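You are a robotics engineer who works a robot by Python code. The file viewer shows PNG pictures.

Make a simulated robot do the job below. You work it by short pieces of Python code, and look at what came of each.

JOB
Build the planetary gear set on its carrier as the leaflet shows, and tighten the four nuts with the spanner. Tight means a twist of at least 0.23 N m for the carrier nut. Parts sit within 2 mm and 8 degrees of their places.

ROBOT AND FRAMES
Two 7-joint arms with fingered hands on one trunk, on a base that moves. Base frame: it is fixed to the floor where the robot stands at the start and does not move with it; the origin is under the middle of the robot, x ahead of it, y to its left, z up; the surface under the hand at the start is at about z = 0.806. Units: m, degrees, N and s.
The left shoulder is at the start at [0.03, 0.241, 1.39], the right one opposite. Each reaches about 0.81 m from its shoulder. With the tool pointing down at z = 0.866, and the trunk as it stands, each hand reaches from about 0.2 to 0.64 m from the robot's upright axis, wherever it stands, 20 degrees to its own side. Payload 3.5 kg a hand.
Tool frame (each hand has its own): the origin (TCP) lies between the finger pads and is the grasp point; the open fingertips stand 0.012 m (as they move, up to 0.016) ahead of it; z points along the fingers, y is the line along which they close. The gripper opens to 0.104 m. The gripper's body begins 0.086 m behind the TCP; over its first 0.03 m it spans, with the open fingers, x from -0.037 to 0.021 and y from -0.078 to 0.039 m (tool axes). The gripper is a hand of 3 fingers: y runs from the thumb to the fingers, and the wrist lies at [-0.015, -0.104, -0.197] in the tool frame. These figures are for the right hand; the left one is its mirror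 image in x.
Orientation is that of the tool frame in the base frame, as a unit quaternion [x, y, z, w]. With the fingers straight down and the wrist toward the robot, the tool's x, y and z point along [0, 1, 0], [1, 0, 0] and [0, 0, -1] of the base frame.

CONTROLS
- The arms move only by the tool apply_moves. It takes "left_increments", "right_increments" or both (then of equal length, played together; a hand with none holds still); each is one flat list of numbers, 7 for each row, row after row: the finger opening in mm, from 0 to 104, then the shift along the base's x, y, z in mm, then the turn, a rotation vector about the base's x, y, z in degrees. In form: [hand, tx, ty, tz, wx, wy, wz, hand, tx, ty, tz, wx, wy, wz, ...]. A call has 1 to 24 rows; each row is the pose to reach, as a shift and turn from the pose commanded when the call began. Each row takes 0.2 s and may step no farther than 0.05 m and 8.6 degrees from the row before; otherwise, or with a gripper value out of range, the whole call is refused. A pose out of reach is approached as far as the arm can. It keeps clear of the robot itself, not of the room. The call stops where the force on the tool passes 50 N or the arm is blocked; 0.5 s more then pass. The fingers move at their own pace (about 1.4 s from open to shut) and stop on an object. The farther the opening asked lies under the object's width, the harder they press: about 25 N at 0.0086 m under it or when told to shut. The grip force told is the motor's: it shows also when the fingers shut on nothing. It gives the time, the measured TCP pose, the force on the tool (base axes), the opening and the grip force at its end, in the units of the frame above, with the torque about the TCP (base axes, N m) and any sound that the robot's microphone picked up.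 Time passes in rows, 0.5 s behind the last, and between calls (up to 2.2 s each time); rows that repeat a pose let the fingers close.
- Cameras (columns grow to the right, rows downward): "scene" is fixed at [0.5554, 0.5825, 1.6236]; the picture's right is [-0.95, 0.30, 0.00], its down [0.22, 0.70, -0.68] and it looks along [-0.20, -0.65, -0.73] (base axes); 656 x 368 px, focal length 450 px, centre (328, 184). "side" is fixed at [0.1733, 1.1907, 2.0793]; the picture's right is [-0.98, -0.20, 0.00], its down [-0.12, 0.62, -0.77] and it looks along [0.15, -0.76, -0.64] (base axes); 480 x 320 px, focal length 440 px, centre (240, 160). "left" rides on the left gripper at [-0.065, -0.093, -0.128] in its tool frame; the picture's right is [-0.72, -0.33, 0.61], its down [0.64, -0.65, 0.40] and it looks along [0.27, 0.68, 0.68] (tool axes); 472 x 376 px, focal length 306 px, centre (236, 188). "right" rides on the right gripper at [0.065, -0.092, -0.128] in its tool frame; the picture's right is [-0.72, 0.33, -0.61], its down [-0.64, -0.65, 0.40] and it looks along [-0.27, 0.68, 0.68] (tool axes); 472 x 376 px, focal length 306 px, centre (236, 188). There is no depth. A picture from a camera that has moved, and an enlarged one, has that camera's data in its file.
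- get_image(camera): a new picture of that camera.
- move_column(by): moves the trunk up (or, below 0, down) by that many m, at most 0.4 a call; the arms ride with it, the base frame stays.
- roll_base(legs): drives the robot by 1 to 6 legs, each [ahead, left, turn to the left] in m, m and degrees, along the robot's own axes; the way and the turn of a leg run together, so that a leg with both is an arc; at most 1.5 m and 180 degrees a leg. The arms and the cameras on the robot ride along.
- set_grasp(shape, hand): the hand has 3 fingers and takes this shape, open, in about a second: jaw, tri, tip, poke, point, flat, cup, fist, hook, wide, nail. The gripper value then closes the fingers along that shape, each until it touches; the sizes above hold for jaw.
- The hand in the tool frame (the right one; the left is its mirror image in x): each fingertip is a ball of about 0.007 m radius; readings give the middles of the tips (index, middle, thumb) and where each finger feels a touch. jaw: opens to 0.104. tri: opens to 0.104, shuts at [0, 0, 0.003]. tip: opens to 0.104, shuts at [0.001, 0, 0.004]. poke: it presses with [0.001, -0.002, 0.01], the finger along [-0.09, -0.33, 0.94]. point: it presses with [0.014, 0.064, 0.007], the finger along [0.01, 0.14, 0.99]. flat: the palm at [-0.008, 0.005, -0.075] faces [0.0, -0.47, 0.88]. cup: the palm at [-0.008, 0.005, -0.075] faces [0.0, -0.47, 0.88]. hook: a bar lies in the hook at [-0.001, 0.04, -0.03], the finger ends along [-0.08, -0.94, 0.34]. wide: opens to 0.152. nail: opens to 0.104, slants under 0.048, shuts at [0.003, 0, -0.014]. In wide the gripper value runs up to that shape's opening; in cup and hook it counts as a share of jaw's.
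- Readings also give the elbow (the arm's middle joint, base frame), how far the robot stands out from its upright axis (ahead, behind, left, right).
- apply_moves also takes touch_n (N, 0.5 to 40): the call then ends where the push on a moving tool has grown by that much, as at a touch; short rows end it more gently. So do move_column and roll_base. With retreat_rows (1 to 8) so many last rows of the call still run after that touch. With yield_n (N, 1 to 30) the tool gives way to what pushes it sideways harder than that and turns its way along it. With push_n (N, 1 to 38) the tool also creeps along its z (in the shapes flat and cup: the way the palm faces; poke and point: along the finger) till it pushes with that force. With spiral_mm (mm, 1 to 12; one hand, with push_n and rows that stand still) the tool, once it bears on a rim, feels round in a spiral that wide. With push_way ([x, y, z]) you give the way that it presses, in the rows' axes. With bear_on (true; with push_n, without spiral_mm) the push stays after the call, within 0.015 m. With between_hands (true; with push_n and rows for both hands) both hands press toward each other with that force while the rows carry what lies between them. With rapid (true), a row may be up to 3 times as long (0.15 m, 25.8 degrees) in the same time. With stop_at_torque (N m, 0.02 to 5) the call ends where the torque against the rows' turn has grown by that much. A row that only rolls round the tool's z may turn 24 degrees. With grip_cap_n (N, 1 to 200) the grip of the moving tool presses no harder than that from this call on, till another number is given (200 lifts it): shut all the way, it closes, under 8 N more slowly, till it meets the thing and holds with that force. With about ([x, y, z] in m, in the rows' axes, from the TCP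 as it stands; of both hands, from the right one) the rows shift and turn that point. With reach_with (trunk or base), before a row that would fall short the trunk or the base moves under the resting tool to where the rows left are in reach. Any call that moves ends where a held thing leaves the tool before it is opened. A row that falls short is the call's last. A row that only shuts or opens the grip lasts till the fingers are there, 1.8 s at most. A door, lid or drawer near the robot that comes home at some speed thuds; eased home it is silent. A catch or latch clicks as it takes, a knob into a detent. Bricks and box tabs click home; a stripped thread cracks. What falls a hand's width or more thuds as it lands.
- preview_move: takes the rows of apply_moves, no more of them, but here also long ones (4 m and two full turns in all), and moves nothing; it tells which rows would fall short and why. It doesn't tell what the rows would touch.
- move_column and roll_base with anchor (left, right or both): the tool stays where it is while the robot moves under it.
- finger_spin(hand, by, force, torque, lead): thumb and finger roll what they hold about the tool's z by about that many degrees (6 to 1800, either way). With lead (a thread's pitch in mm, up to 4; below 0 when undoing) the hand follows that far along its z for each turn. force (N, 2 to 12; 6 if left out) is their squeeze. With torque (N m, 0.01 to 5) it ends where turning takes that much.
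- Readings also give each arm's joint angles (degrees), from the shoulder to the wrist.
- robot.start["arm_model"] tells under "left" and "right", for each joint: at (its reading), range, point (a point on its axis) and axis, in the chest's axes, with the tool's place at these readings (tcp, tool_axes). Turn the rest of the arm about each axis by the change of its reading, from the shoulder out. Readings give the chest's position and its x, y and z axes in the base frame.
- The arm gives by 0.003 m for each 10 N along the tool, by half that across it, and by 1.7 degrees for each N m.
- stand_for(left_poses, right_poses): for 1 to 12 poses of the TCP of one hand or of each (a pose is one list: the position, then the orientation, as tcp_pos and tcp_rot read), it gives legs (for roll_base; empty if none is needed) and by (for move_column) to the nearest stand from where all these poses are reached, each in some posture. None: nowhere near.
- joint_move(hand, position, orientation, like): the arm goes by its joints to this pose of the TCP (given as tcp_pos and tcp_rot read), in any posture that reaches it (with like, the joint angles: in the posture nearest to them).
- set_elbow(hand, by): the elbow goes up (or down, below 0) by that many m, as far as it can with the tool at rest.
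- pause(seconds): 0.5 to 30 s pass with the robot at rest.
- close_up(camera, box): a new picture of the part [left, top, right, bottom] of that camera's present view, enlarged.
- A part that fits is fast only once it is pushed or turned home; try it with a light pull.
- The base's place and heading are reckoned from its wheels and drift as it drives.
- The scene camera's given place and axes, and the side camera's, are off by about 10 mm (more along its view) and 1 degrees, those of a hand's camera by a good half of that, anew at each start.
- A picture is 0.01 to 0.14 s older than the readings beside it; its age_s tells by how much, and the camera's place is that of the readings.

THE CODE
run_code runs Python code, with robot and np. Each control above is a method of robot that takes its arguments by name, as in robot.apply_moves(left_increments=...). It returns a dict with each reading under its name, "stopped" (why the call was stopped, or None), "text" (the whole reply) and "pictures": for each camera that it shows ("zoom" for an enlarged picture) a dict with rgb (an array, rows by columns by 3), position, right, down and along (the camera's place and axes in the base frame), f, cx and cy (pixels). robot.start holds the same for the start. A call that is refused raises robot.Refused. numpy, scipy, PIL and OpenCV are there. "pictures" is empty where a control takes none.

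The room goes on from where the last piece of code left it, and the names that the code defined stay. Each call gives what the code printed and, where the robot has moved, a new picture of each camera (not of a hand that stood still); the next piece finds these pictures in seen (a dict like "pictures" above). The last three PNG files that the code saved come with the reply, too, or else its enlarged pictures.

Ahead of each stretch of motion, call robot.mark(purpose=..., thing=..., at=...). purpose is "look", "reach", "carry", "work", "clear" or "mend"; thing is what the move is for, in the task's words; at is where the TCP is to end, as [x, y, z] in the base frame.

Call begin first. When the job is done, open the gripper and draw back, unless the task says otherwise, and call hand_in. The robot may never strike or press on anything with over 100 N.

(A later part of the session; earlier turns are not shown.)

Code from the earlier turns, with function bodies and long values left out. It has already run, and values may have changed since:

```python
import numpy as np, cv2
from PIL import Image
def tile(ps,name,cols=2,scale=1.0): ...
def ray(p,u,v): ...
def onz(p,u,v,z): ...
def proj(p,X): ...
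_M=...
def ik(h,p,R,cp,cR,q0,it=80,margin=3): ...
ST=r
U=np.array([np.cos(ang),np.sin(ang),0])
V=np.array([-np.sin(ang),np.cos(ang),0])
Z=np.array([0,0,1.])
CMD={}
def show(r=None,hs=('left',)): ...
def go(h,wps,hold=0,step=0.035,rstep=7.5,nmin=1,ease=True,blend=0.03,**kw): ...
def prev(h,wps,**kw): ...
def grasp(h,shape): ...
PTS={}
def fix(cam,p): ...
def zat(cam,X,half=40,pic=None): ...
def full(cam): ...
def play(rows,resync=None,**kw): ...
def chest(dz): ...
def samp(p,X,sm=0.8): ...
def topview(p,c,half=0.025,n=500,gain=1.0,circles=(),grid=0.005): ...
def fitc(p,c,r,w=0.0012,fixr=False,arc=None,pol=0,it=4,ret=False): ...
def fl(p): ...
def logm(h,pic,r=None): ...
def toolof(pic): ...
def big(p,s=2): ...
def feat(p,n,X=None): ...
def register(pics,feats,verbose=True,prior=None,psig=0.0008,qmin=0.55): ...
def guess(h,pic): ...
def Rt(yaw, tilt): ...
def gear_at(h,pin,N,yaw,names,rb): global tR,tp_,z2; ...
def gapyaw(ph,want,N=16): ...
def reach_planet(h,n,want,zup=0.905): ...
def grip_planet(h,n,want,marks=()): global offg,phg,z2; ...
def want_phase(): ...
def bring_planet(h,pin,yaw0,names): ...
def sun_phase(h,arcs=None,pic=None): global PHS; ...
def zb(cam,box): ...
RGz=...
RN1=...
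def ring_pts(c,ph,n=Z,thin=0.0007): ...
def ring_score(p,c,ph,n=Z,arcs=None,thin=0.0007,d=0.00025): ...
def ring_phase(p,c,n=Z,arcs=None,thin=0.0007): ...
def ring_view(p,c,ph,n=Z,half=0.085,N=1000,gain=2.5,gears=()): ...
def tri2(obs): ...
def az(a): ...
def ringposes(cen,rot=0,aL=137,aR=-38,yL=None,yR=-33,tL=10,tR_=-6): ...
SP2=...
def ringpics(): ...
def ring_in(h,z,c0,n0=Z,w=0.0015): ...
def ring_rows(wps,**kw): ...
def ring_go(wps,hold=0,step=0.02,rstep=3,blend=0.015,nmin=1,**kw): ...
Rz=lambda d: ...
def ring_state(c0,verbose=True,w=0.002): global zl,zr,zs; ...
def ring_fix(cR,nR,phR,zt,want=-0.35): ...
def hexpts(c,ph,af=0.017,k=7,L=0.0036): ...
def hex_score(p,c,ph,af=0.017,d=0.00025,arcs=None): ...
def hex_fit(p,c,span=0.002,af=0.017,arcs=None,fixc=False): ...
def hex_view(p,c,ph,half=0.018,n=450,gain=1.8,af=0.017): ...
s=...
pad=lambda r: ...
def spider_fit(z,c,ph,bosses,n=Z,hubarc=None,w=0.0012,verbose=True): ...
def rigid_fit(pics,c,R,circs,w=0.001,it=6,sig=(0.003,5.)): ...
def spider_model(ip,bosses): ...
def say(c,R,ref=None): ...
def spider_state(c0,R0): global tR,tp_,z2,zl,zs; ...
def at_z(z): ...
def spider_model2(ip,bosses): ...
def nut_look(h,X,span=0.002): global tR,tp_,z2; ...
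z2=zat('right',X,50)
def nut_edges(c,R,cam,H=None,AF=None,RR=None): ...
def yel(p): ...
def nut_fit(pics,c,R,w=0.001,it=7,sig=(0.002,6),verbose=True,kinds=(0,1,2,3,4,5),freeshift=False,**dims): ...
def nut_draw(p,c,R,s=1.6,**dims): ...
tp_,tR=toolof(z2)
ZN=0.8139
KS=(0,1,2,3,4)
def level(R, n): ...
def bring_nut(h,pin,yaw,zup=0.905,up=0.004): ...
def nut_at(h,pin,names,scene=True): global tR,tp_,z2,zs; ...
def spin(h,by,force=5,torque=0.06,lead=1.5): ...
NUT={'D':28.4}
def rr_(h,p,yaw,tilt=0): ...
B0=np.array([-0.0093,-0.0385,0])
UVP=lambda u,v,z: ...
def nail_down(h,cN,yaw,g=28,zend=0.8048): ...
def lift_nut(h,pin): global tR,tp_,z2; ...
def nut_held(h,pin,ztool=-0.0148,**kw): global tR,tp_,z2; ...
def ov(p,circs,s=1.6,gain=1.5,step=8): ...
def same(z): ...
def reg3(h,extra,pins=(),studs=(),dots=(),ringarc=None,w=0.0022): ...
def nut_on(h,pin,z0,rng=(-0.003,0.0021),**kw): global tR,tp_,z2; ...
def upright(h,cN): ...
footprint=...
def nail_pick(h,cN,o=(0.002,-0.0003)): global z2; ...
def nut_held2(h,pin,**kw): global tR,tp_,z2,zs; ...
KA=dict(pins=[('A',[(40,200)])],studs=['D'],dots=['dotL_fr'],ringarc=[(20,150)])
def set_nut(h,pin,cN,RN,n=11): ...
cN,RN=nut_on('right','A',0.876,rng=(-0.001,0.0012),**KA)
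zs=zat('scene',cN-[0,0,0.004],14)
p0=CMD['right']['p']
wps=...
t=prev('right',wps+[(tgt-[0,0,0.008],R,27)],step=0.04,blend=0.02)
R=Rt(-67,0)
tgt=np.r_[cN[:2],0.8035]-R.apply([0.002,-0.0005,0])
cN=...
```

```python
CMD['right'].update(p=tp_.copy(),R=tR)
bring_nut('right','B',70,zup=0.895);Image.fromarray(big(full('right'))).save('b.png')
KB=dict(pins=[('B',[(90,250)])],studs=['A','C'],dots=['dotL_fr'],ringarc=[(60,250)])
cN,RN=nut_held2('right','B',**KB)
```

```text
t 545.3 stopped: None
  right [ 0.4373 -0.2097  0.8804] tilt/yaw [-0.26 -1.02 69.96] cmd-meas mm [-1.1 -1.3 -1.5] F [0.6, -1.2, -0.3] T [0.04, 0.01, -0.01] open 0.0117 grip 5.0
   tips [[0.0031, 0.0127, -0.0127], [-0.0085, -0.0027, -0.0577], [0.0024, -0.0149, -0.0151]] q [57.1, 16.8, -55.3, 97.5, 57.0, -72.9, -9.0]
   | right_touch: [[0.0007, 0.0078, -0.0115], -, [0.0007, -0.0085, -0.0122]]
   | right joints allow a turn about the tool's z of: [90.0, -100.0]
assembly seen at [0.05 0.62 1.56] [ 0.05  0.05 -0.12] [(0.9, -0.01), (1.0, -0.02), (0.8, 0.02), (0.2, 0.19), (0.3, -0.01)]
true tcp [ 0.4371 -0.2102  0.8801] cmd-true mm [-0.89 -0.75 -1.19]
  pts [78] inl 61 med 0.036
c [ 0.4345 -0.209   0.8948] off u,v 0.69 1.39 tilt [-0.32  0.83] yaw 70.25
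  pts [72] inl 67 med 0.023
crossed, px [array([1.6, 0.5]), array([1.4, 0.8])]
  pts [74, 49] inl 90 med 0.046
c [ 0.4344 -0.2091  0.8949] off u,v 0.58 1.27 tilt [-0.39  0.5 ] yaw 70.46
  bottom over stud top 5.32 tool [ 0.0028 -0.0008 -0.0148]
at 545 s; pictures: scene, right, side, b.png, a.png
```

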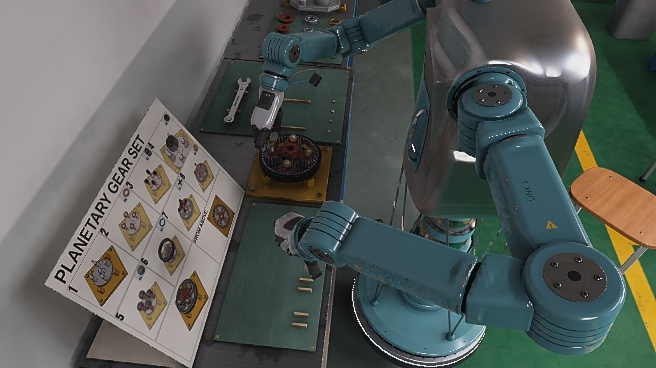

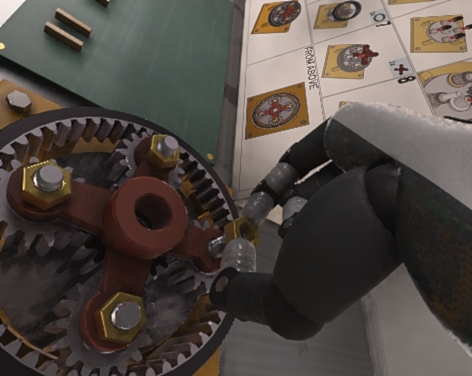

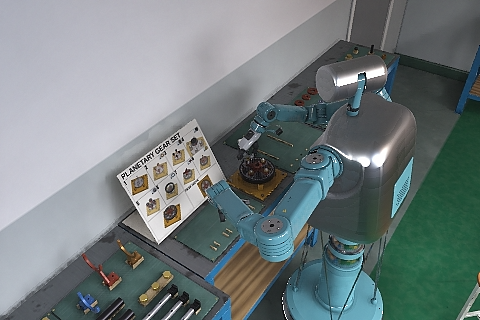

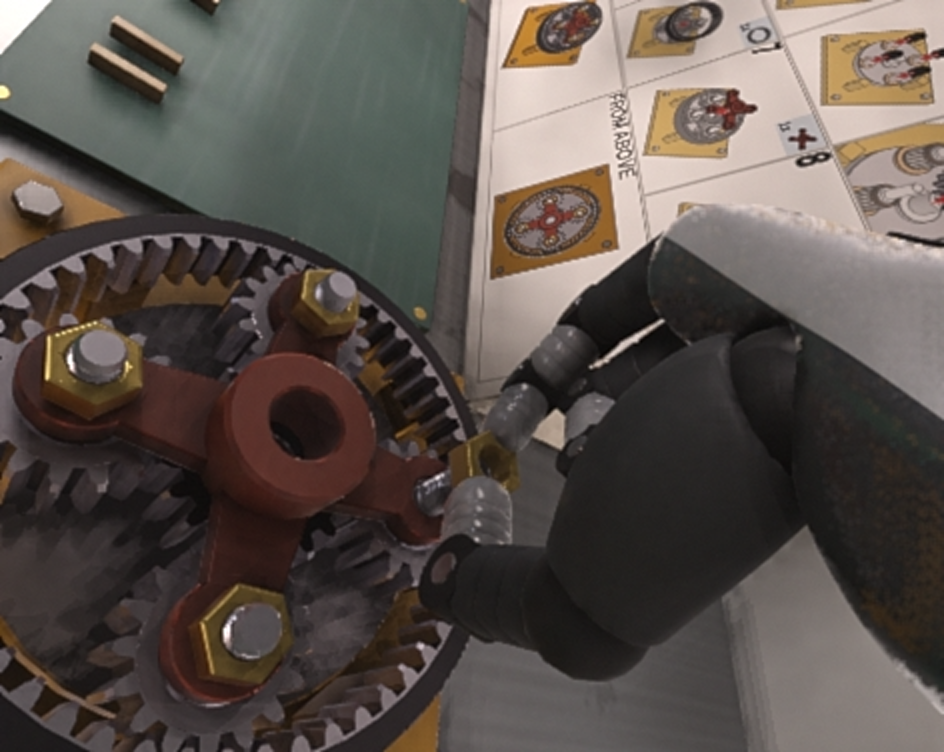

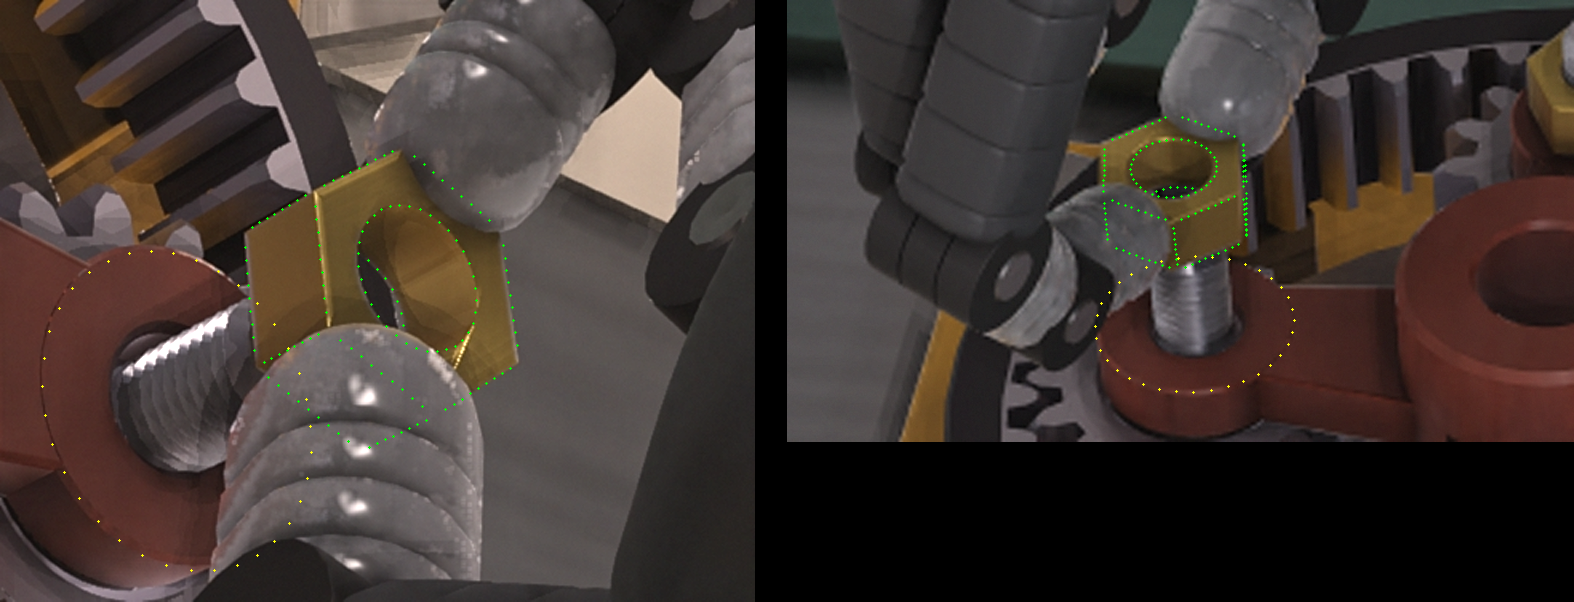

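```python
set_nut('right','B',cN,RN)
cN,RN=nut_on('right','B',0.880,**KB)
if abs(cN[2]-0.880)<0.0008 and RN.apply(Z)[2]>0.9985:
    robot.mark(purpose="work",thing="nut",at=fl(CMD['right']['p']-[0,0,0.004]))
    spin('right',1050,torque=0.055)
    cN,RN=nut_on('right','B',0.8775,rng=(-0.0025,0.003),**KB)
zs=zat('scene',cN-[0,0,0.004],14);tile([nut_draw(z2,cN,RN),nut_draw(zs,cN,RN,1.2)],'a.png')
```

```text
t 548.2 stopped: None
  right [ 0.436  -0.211   0.8661] tilt/yaw [ 0.29 -1.61 70.1 ] cmd-meas mm [0. 0. 0.] F [0.1, -0.3, 2.9] T [-0.01, 0.0, 0.03] open 0.0119 grip 5.6
   tips [[0.0034, 0.0124, -0.0141], [-0.0085, -0.0027, -0.0577], [0.0024, -0.0149, -0.0151]] q [55.5, 17.2, -55.6, 96.4, 56.9, -70.9, -10.4]
   | left_mean force: [0.19, 0.2, 0.01]
   | right_mean force: [-0.22, -0.27, 0.33]
   | right_touch: [[0.0004, 0.0063, -0.011], -, [0.0022, -0.0096, -0.0128]]
   | right joints allow a turn about the tool's z of: [100.0, -100.0]
assembly seen at [0.14 0.41 1.05] [-0.05  0.06 -0.02] [(0.9, -0.02), (1.0, -0.01), (0.5, 0.03), (0.1, 0.17), (0.3, -0.05)]
true tcp [ 0.4358 -0.211   0.8653] cmd-true mm [ 0.22 -0.02  0.82]
  pts [57] inl 51 med 0.026
c [ 0.4333 -0.21    0.8798] off u,v 0.0 -0.0 tilt [-0.66  0.63] yaw 10.2
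  top z 0.8802 if on axis 0.8798 tool [ 0.0027 -0.0006 -0.0145]
t 605.0 stopped: the twist at the wrist rose to the torque asked for
  right [ 0.4354 -0.2115  0.8609] tilt/yaw [ 0.05 -1.49 71.19] cmd-meas mm [0. 0. 0.] F [0.2, 0.1, -0.2] T [0.0, -0.01, 0.02] open 0.0342 grip 0.1
   tips [[0.0016, 0.0247, -0.0141], [-0.0086, -0.0028, -0.0474], [0.0016, -0.0242, -0.0154]] q [55.5, 17.2, -55.7, 95.6, 57.7, -70.6, -12.3]
   | fingers rolled: 884.0
   | strokes: 24
   | stopped: the twist at the wrist rose to the torque asked for
assembly seen at [ 0.18 -0.03  1.03] [-0.03  0.07  0.22] [(0.9, -0.01), (1.0, -0.01), (0.6, -0.02), (0.2, 0.15), (0.2, -0.11)]
true tcp [ 0.4355 -0.211   0.8617] cmd-true mm [-0.09 -0.47 -0.77]
  pts [90] inl 86 med 0.027
c [ 0.4333 -0.21    0.8755] off u,v -0.01 0.02 tilt [-0.63 -0.01] yaw 8.39
  top z 0.876 if on axis 0.8755 tool [ 0.0025 -0.0004 -0.0138]
at 605 s; pictures: scene, right, side, a.png
```

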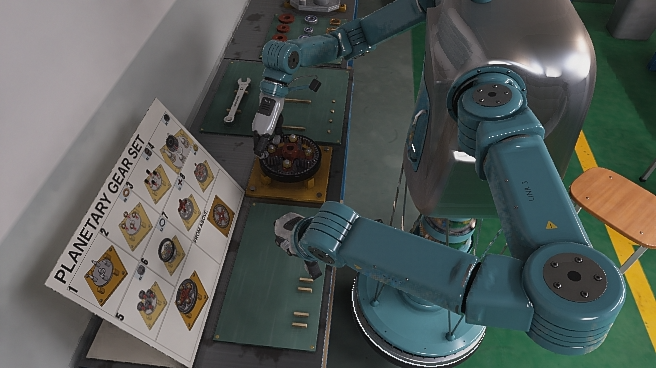

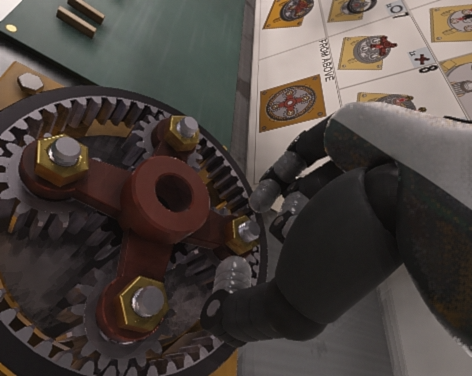

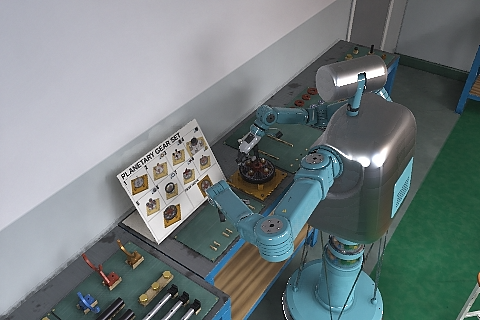

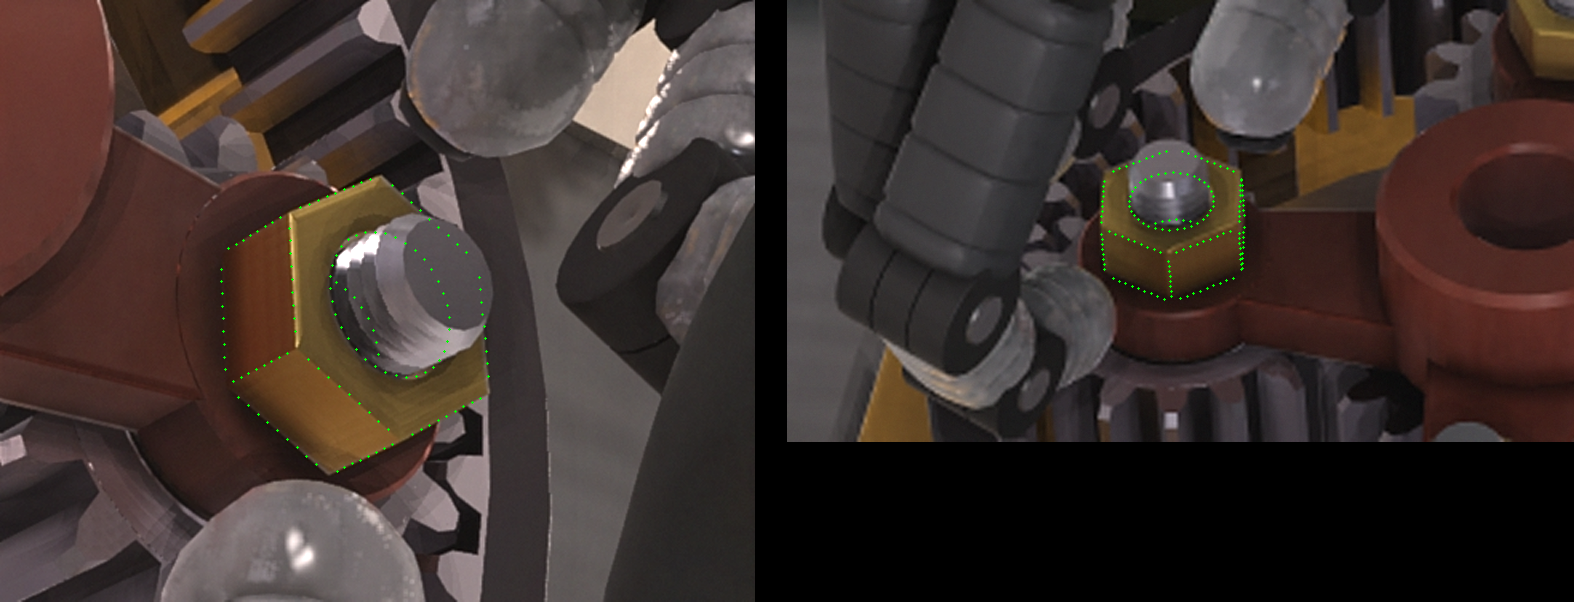

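```python
ZNT=0.8759;NUT['B']=8.4
def nut_phase(h,n,ref=None,ph0=None):
    X=np.r_[PTS[n][:2],ZNT];z=zat(h,X-[0,0,0.003],50 if h!='scene' else 14)
    if ref is not None:
        for k in('position','right','down','along'): z[k]=ref[k]
    if ph0 is None: ph0=max((hex_score(z,X,ph,d=0.0003),ph) for ph in np.arange(0,60,2.))[1]
    c_,R_=nut_fit([z],X,Rz(ph0),w=0.0008,sig=(0.0004,0.6),kinds=KS,verbose=False);c_,R_=nut_fit([z],c_,Rz(yawof(R_)),w=0.0005,sig=(0.0004,0.6),kinds=KS,verbose=False)
    return round(yawof(R_)%60,1),z,c_,R_
def yawof(R): x=R.apply(U);return np.degrees(np.arctan2(x@V,x@U))
for n in 'ACD': a=nut_phase('right',n,z2);b=nut_phase('scene',n);print(n,NUT[n],a[0],b[0],a[2][2].round(4))
SCS=zb('scene',[200,66,280,126]) if False else zb('scene',[185,66,295,128])
XS=UVP(0.625,-0.235,0.8205)
def strip(p,X,z_,gain=1.0,hw=0.125,hh=0.03,k=6000):
    a=np.arange(hh,-hh,-1/k);b=np.arange(hw,-hw,-1/k);P=np.r_[X[:2],z_]+a[:,None,None]*U+b[None,:,None]*V
    im=np.clip((np.nan_to_num(samp(p,P,0.3))/16)**2*gain,0,255).astype(np.uint8).copy()
    for t in np.arange(-0.12,0.121,0.01): x=int(round((hw-t)*k));cv2.line(im,(x,0),(x,14 if abs(round(t*100))%5==0 else 7),(255,255,0),1)
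    for t in np.arange(-0.02,0.021,0.01): y=int(round((hh-t)*k));cv2.line(im,(0,y),(10,y),(255,255,0),1)
    return im
tile([strip(SCS,XS,0.8205,1.5),strip(RGz['span'],XS,0.8205),strip(SP2['full'],XS,0.8205),strip(RN1['full'],XS,0.8205)],'a.png',cols=1)
```

```text
A 5.3 6.2 6.2 0.8757
C 20.4 20.1 19.9 0.8754
D 28.4 28.4 28.6 0.8756
at 605 s; pictures: a.png
```

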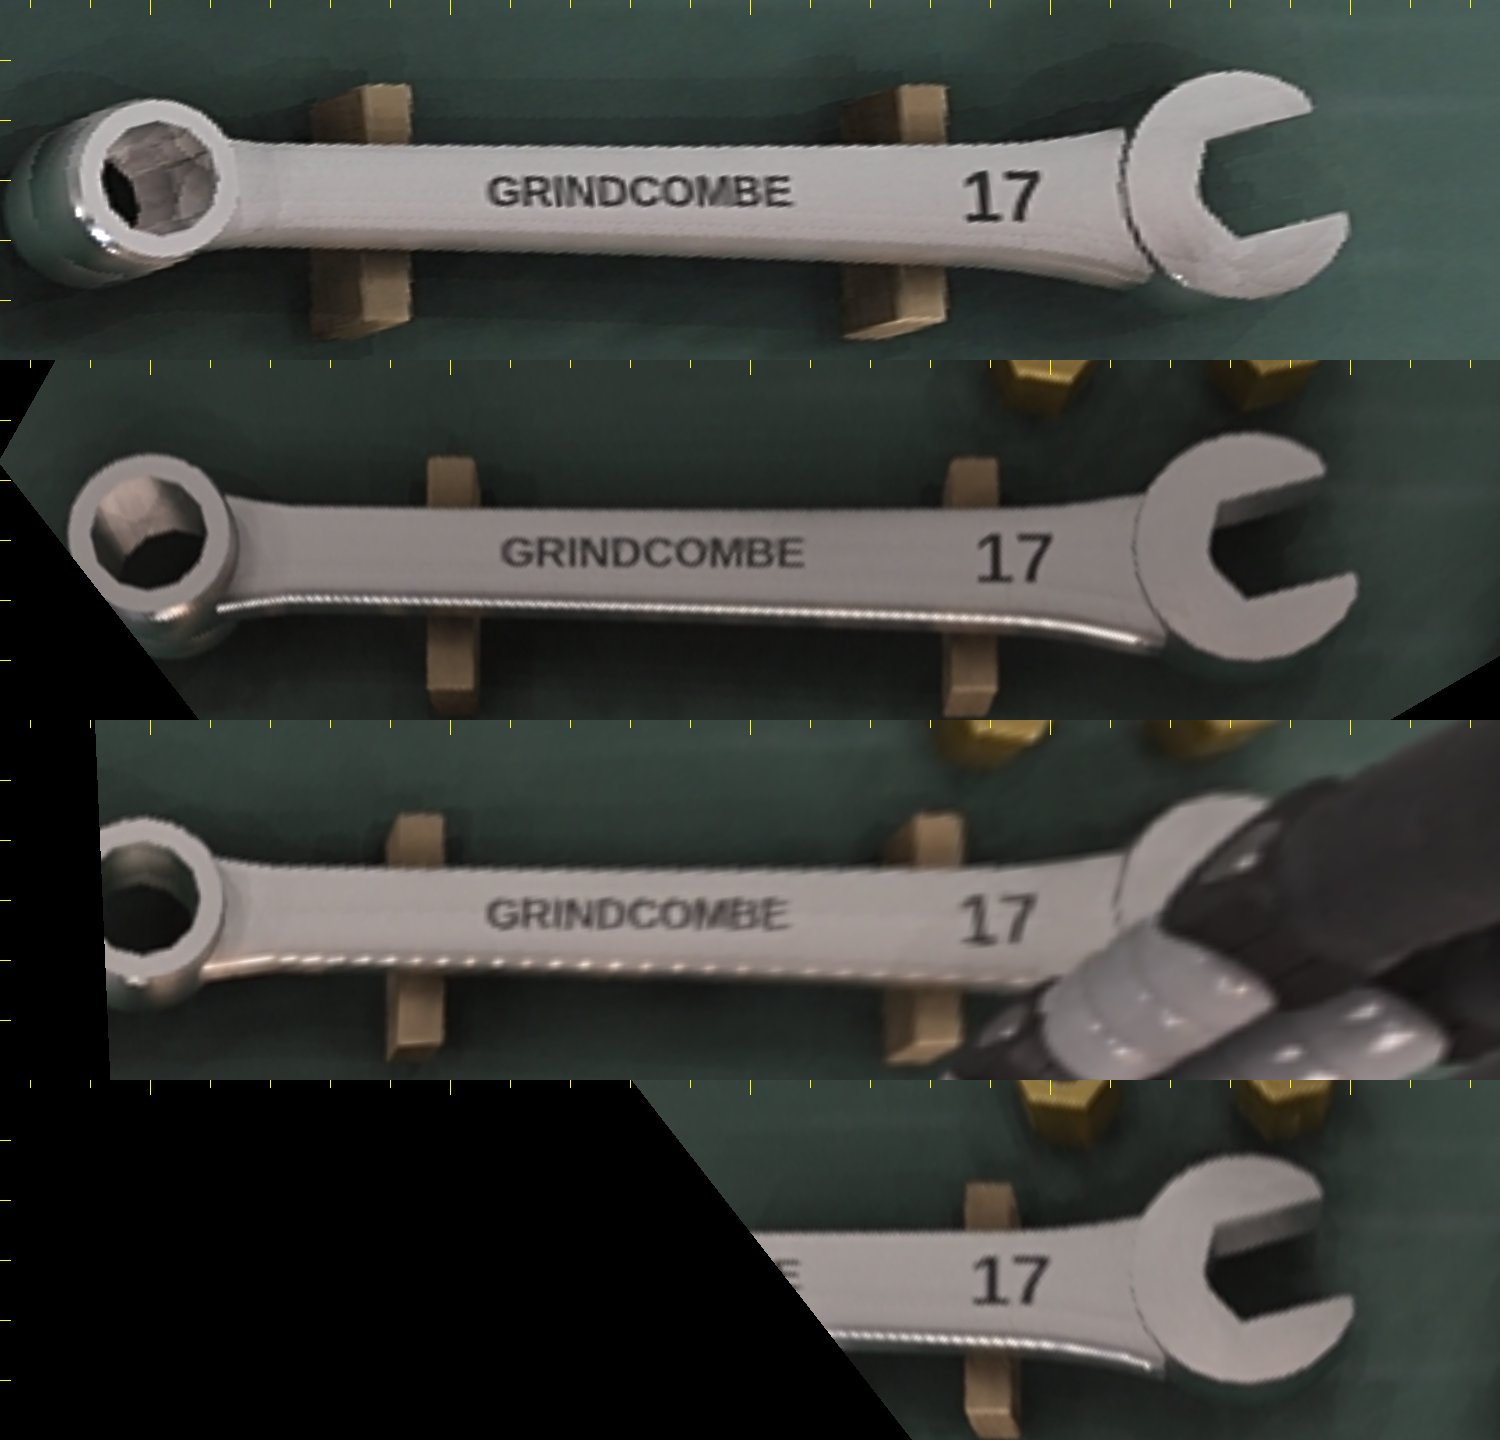

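```python
XO=XS-0.083*V
SO=zat('scene',XO,14)
ims=[np.clip(big(p,1.7).astype(float)*1.2,0,255).astype(np.uint8) for p in(RGz['openend'],RN1['openend'])]+[big(SO,1.22)]
tile(ims,'a.png',cols=2)
tile([topview(p,XO,0.028,560,1.1) for p in(RGz['openend'],RN1['openend'],SO)],'b.png',cols=3)
```

```text
at 605 s; pictures: a.png, b.png
```

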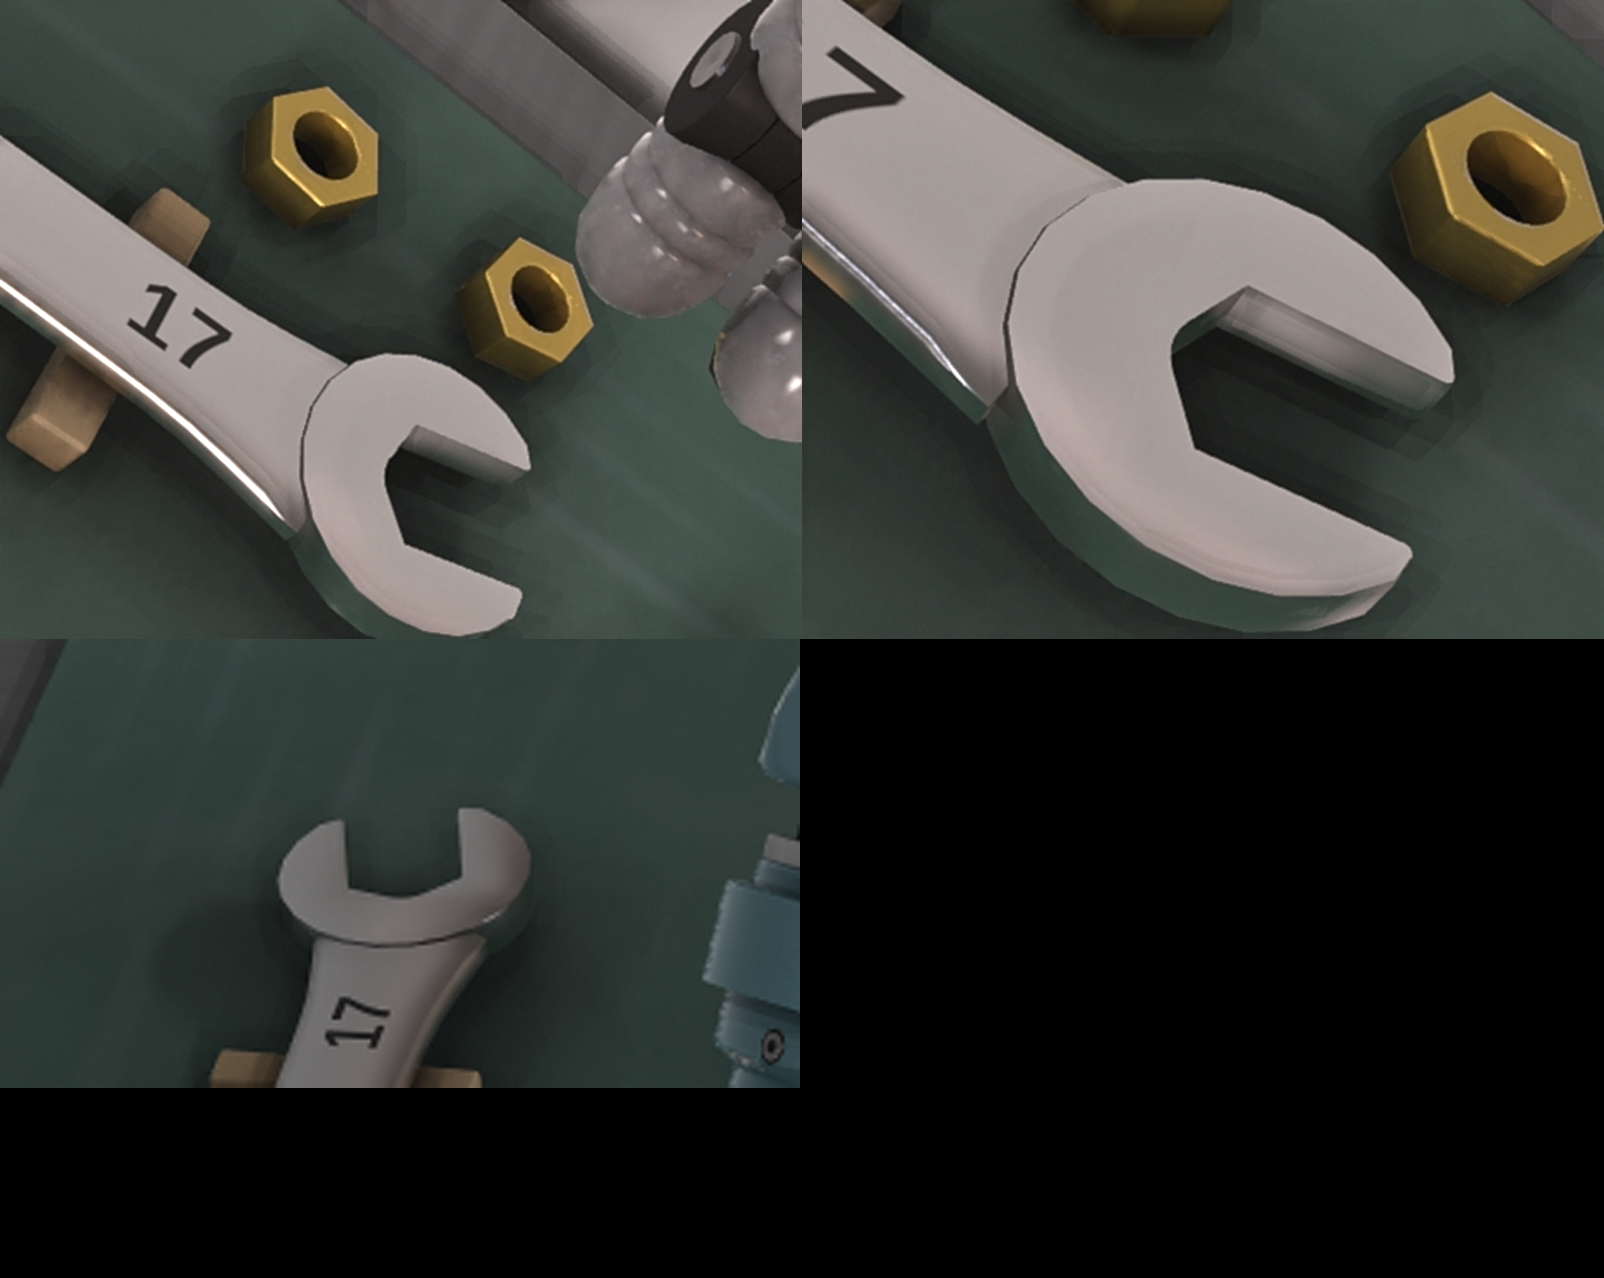

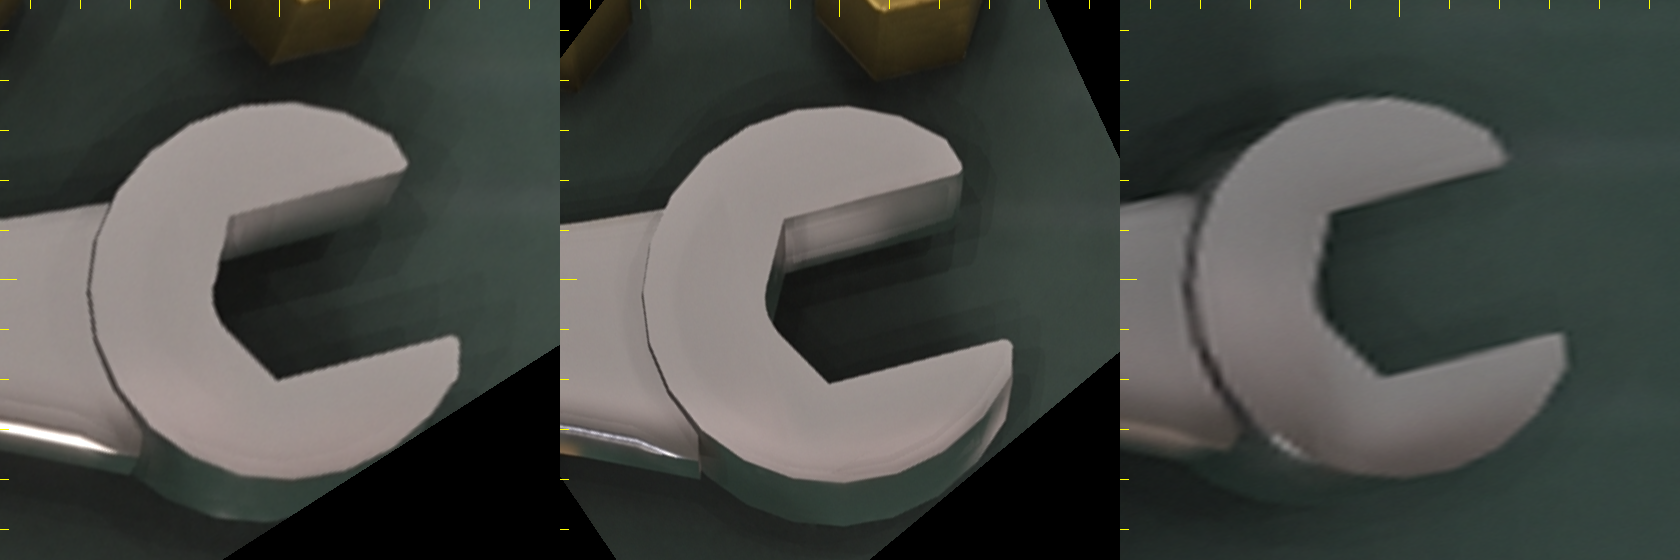

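```python
p1,p2=RGz['openend'],RN1['openend']
OB=dict(I1=((415,425),(445,286),(349,249)),I2=((404,545),(393,450),(462,238)),T1=((529,470),(649,383),(343,181)),T2=((520,591),(607,547),(460,170)))
S3={}
for k,(a,b,c_) in OB.items():
    X,e=tri2([(p1,a[0]/1.7,a[1]/1.7),(p2,b[0]/1.7,b[1]/1.7),(SO,c_[0]/1.22,c_[1]/1.22)]);S3[k]=X;print(k,X,((X-XS)@U*1e3).round(2),((X-XS)@V*1e3).round(2),e)
print('gap',np.linalg.norm(S3['I1']-S3['I2']),np.linalg.norm(S3['T1']-S3['T2']),'len',np.linalg.norm(S3['T1']-S3['I1']),np.linalg.norm(S3['T2']-S3['I2']))
d=(S3['T1']+S3['T2']-S3['I1']-S3['I2']);print('jaw az',np.degrees(np.arctan2(d@V,d@U)))
q=fix('right',p2)
def depth_below(q,top_px,bot_px,z0):
    T=onz(q,*top_px,z0);hs=np.arange(0,0.012,0.0001);e=[np.linalg.norm(proj(q,T-[0,0,h_])[0]-bot_px) for h_ in hs];return hs[np.argmin(e)],min(e)
z0=np.mean([S3[k][2] for k in S3])
print('z top',z0,'thick',depth_below(q,(649/1.7,383/1.7),(618/1.7,411/1.7),z0),depth_below(q,(445/1.7,286/1.7),(418/1.7,324/1.7),z0),'handle',depth_below(q,(192/1.7,400/1.7),(178/1.7,423/1.7),z0))
qs=fix('scene',SCS);qr=fix('right',RGz['span']);qq=fix('right',SP2['full'])
for z_ in(0.818,0.819,0.820,0.821): 
    ims=[cv2.cvtColor(strip(p,XS,z_,1.0,hw=0.03,hh=0.012),cv2.COLOR_RGB2GRAY).astype(np.float32) for p in(SCS,RGz['span'],SP2['full'])]
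    print(z_,[np.round(np.array(cv2.phaseCorrelate(ims[0][30:110],im[30:110])[0])/6,2) for im in ims[1:]])
for nm,p,z_ in(('ring',RGz['ringend'],0.822),):
    print(fitc(p,PTS['spr'],0.0135,w=0.002,arc=[(-80,80)]),fitc(SCS,PTS['spr'],0.0135,w=0.002,arc=[(-170,-10)]))
```

```text
I1 [ 0.4418 -0.5804  0.8195] 6.92 -77.7 [array([-1.7, -1.3]), array([2.5, 1.2]), array([ 1.2, -0.6])]
I2 [ 0.4246 -0.5779  0.8199] -9.8 -82.39 [array([-2. , -1.4]), array([3.5, 0.7]), array([ 1.7, -0.4])]
T1 [ 0.4392 -0.5989  0.8193] 12.12 -95.67 [array([-2. , -1.1]), array([2.5, 1.1]), array([ 1. , -0.8])]
T2 [ 0.4214 -0.5959  0.82  ] -5.42 -100.13 [array([-2. , -1.2]), array([2.8, 0.9]), array([ 1.2, -0.7])]
gap 0.017376239061815933 0.01811316221951544 len 0.018701310920045764 0.018273072038053076
jaw az -74.97302352342189
z top 0.8196652147980417 thick (np.float64(0.0055000000000000005), np.float64(2.030418420261593)) (np.float64(0.006), np.float64(1.0635658318793335)) handle (np.float64(0.0035), np.float64(0.6396242995002581))
0.818 [array([-0.01, -0.02]), array([9.95, 1.73])]
0.819 [array([ 0.14, -0.15]), array([-0.7 , -0.67])]
0.82 [array([-0.1 , -0.02]), array([-0.33,  0.28])]
0.821 [array([-0.16,  0.22]), array([0.05, 0.21])]
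(array([ 0.5069, -0.4154,  0.822 ]), np.float64(0.013425054134187176), np.float64(0.89)) (array([ 0.507 , -0.4146,  0.822 ]), np.float64(0.013245837838778278), np.float64(0.35))
at 605 s; pictures: none, as the robot has not moved
```

```python
NUT.update(A=6.1,B=8.4,C=20.1,D=28.5)
def margin(h,p,R,dz,q0=None):
    c_,cr=chest(dz);best=None
    for s in([q0] if q0 is not None else [[50,10,-60,100,10,-80,50],[50,30,-60,100,80,-50,-30],[70,20,-90,100,40,-70,20]]):
        q,e,_=ik(h,np.array(p),R.as_matrix(),c_,cr,s,it=70,margin=1);m=np.min(np.minimum(q-_M[h]['rng'][:,0],_M[h]['rng'][:,1]-q))
        if e<0.001 and(best is None or m>best[0]): best=(m,q)
    return best
for nm,p,y in[('pick',UVP(0.624,-0.235,0.82),0)]+[(f'{n} {y}',np.r_[PTS[n][:2],0.876]+0.085*az(y+90),y) for n,ys in(('A',(51,21,-9)),('B',(-6,-30,24)),('C',(65,35,5,125,95)),('D',(133,103,73))) for y in ys]:
    print(nm,[(dz,None if (b:=margin('right',p,Rt(y,1.5),dz)) is None else int(b[0])) for dz in(0,-0.06,-0.11,-0.16,-0.21)])
zz=zb('scene',[120,120,260,260-62]);Image.fromarray(zz['rgb']).save('a.png')
print({k:v for k,v in PTS.items() if k.startswith('l') or k.startswith('L')})
```

```text
pick [(0, None), (-0.06, 35), (-0.11, 49), (-0.16, 56), (-0.21, 56)]
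A 51 [(0, 24), (-0.06, 28), (-0.11, 30), (-0.16, 30), (-0.21, 30)]
A 21 [(0, 11), (-0.06, 15), (-0.11, 17), (-0.16, 18), (-0.21, 17)]
A -9 [(0, None), (-0.06, None), (-0.11, 4), (-0.16, 6), (-0.21, 6)]
B -6 [(0, None), (-0.06, 9), (-0.11, 12), (-0.16, 15), (-0.21, 16)]
B -30 [(0, None), (-0.06, None), (-0.11, None), (-0.16, 5), (-0.21, 7)]
B 24 [(0, 18), (-0.06, 23), (-0.11, 26), (-0.16, 27), (-0.21, 28)]
C 65 [(0, 39), (-0.06, 38), (-0.11, 29), (-0.16, 20), (-0.21, 14)]
C 35 [(0, 28), (-0.06, 31), (-0.11, 32), (-0.16, 28), (-0.21, 22)]
C 5 [(0, 15), (-0.06, 18), (-0.11, 19), (-0.16, 14), (-0.21, 16)]
C 125 [(0, 41), (-0.06, 47), (-0.11, 44), (-0.16, 35), (-0.21, 29)]
C 95 [(0, 44), (-0.06, 42), (-0.11, 32), (-0.16, 23), (-0.21, 17)]
D 133 [(0, 39), (-0.06, 39), (-0.11, 38), (-0.16, 37), (-0.21, 36)]
D 103 [(0, 47), (-0.06, 50), (-0.11, 40), (-0.16, 32), (-0.21, 25)]
D 73 [(0, 46), (-0.06, 41), (-0.11, 32), (-0.16, 23), (-0.21, 16)]
{}
at 605 s; pictures: a.png
```

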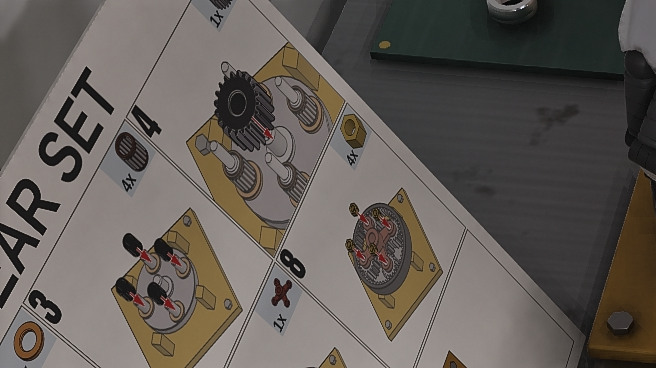

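```python
q=fix('scene',zz);Fo=onz(q,585,340,0.802);print('foot u,v',(Fo-B0)@U,(Fo-B0)@V)
o,d=ray(q,262,0);t=((Fo-o)@V)/(d@V);Pp=o+d*t;print('edge pt u,z',(Pp-B0)@U,Pp[2]);slope=((Pp-Fo)@U)/(Pp[2]-Fo[2]);print('u at z=.87',(Fo-B0)@U+slope*0.068)
CMD['right'].update(p=tp_.copy(),R=tR)
R=Rt(0,1.5);XG=XS-0.001*U;tgt=np.r_[XG[:2],0.8163]-R.apply([0,-0.001,0.0033]);robot.mark(purpose="reach",thing="spanner",at=fl(tgt))
p0=CMD['right']['p'];wps=[(np.r_[p0[:2],0.89],None,None),(np.r_[(p0+(tgt-p0)*0.3)[:2],0.895],Rt(50,0),None),(np.r_[tgt[:2],0.875],R,None),(np.r_[tgt[:2],0.85],R,None)]
t=prev('right',wps+[(tgt,R,None)],step=0.04,blend=0.02)
if 'every row' in t:
    go('right',wps,step=0.04,blend=0.02);grasp('right','tri');show(hs=('right',))
    SH=full('right');logm('right',SH);Image.fromarray(big(SH)).save('a.png')
```

```text
foot u,v 0.5278402651093625 0.10639490416124855
edge pt u,z 0.6491612018657692 1.0108368378846904
u at z=.87 0.5673439455088465
preview: every row is in reach
right fingertips at the last pose, as now bent (base frame): [[0.491, -0.514, 0.835], [0.46, -0.512, 0.867], [0.445, -0.495, 0.834]]
t 608.9 stopped: None
  right [ 0.4668 -0.5058  0.8504] tilt/yaw [-0.84 -1.23  0.4 ] cmd-meas mm [ 0.  -0.7 -0.4] F [0.2, 0.0, -0.2] T [0.02, 0.01, -0.01] open 0.0956 grip 0.1
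   tips [[0.0084, 0.0558, 0.0043], [-0.0084, 0.0542, 0.004], [0.001, -0.0577, 0.0019]] q [51.2, 30.6, -39.6, 86.6, 27.7, -71.4, 32.6]
at 609 s; pictures: scene, right, side, a.png
```

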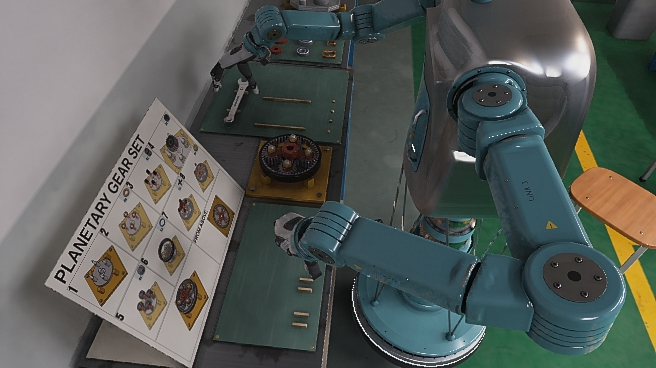

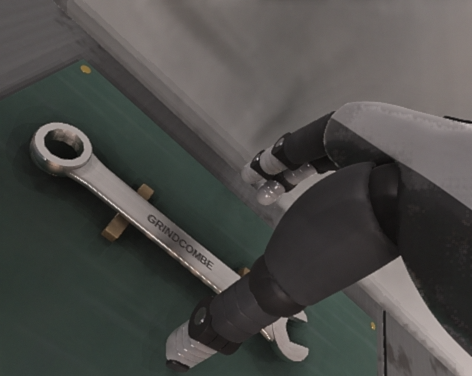

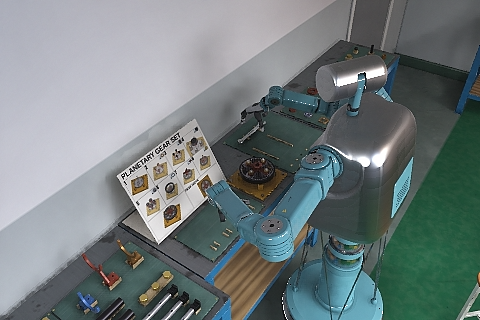

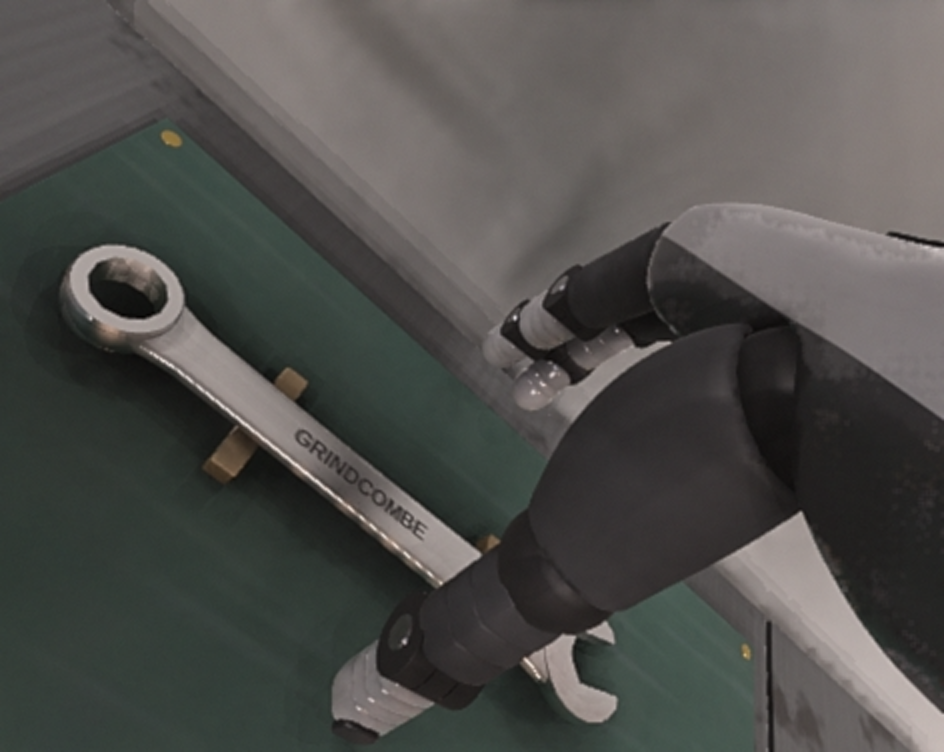

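```python
zA=zb('right',[15,105,125,193]);zB=zb('right',[85,160,255,295]);zC=zb('right',[235,288,345,376]);m1=zat('right',PTS['dotR_fl'],30);m2=zat('right',PTS['dotR_fr'],30)
allp=[zA,zB,zC,m1,m2]
for e in allp[1:]: e['position']=zA['position'].copy()
logm('right',zA);register(allp,[feat(m1,'dotR_fl'),feat(m2,'dotR_fr')],prior=guess('right',zA));tp_,tR=toolof(zA);print(tp_)
JA=-75.0;jx=az(JA);jy=az(JA+90)
Im=(S3['I1']+S3['I2'])/2;SN=np.r_[(Im+0.00495*jx)[:2],0.8197];print('nut centre in jaw',SN,(SN-XS)@U,(SN-XS)@V)
print(fitc(zA,PTS['spr'],0.0134,w=0.002,arc=[(-70,110)]),fitc(SCS,PTS['spr'],0.0134,w=0.002,arc=[(-150,-30)],fixr=True))
im=strip(zB,XS,0.819,1.2,hw=0.07,hh=0.02,k=10000)
prof_=lambda p,v,z_:(lambda s,I:[(round(float(s[i]*1e3),2),round(float(g[i]),1)) for g in [np.gradient(I)] for i in range(1,len(s)-1) if abs(g[i])>abs(g[i-1]) and abs(g[i])>=abs(g[i+1]) and abs(g[i])>3])(s:=np.arange(-0.018,0.014,0.0001),samp(p,np.r_[XS[:2],z_]+v*V+s[:,None]*U).mean(1))
for v in(0.06,0.03,0.015,0,-0.015): print(v,prof_(zB,v,0.819),'| scene',prof_(SCS,v,0.819))
tile([im,big(zB,1.5)],'a.png',cols=1)
```

```text
view shift mm [-0.21 -0.22 -0.08] resid [ 0.8 -0.1 -0.8  0.4] [(1.0, 25.0), (0.82, 24.8)]
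[ 0.4663 -0.506   0.8509]
nut centre in jaw [ 0.4324 -0.5841  0.8197] -0.00015810509876065096 -0.08483019430365256
(array([ 0.5069, -0.4141,  0.822 ]), np.float64(0.013410774578276042), np.float64(1.0)) (array([ 0.507 , -0.4144,  0.822 ]), 0.0134, np.float64(0.48))
0.06 [(-11.7, 5.3), (-9.8, 20.1), (-9.2, -17.6), (-8.0, 3.1), (6.1, -17.9)] | scene [(-10.9, 4.7), (6.6, -5.8)]
0.03 [(-12.2, 7.5), (-11.3, 4.4), (-10.4, 11.2), (-9.7, -14.1), (-3.9, -5.3), (1.0, 6.2), (5.8, -15.8)] | scene [(-11.4, 5.7), (-3.7, -5.0), (1.2, 3.7), (6.6, -8.2)]
0.015 [(-12.7, 6.7), (-11.6, 3.4), (-10.7, 10.8), (-10.0, -15.7), (-3.7, -8.8), (-2.8, 7.1), (-0.0, -6.0), (0.9, 7.2), (4.8, 4.0), (5.8, -14.2)] | scene [(-12.0, 5.0), (-3.5, -7.3), (-2.7, 6.6), (-2.0, 3.9), (0.2, -4.2), (1.2, 5.8), (6.3, -8.5)]
0 [(-13.1, 6.8), (-12.2, 3.5), (-11.0, 10.5), (-10.5, -12.2), (-3.8, -13.1), (-3.2, 9.4), (-1.8, -8.2), (-1.0, 9.4), (0.2, -9.4), (1.0, 13.5), (5.8, -14.4)] | scene [(-12.4, 5.6), (-3.8, -5.0), (1.4, 6.1), (6.3, -8.5)]
-0.015 [(-13.7, 8.8), (-11.6, 9.3), (-11.0, -9.7), (5.8, -13.8)] | scene [(-12.9, 5.8), (6.5, -10.2)]
at 609 s; pictures: a.png
```

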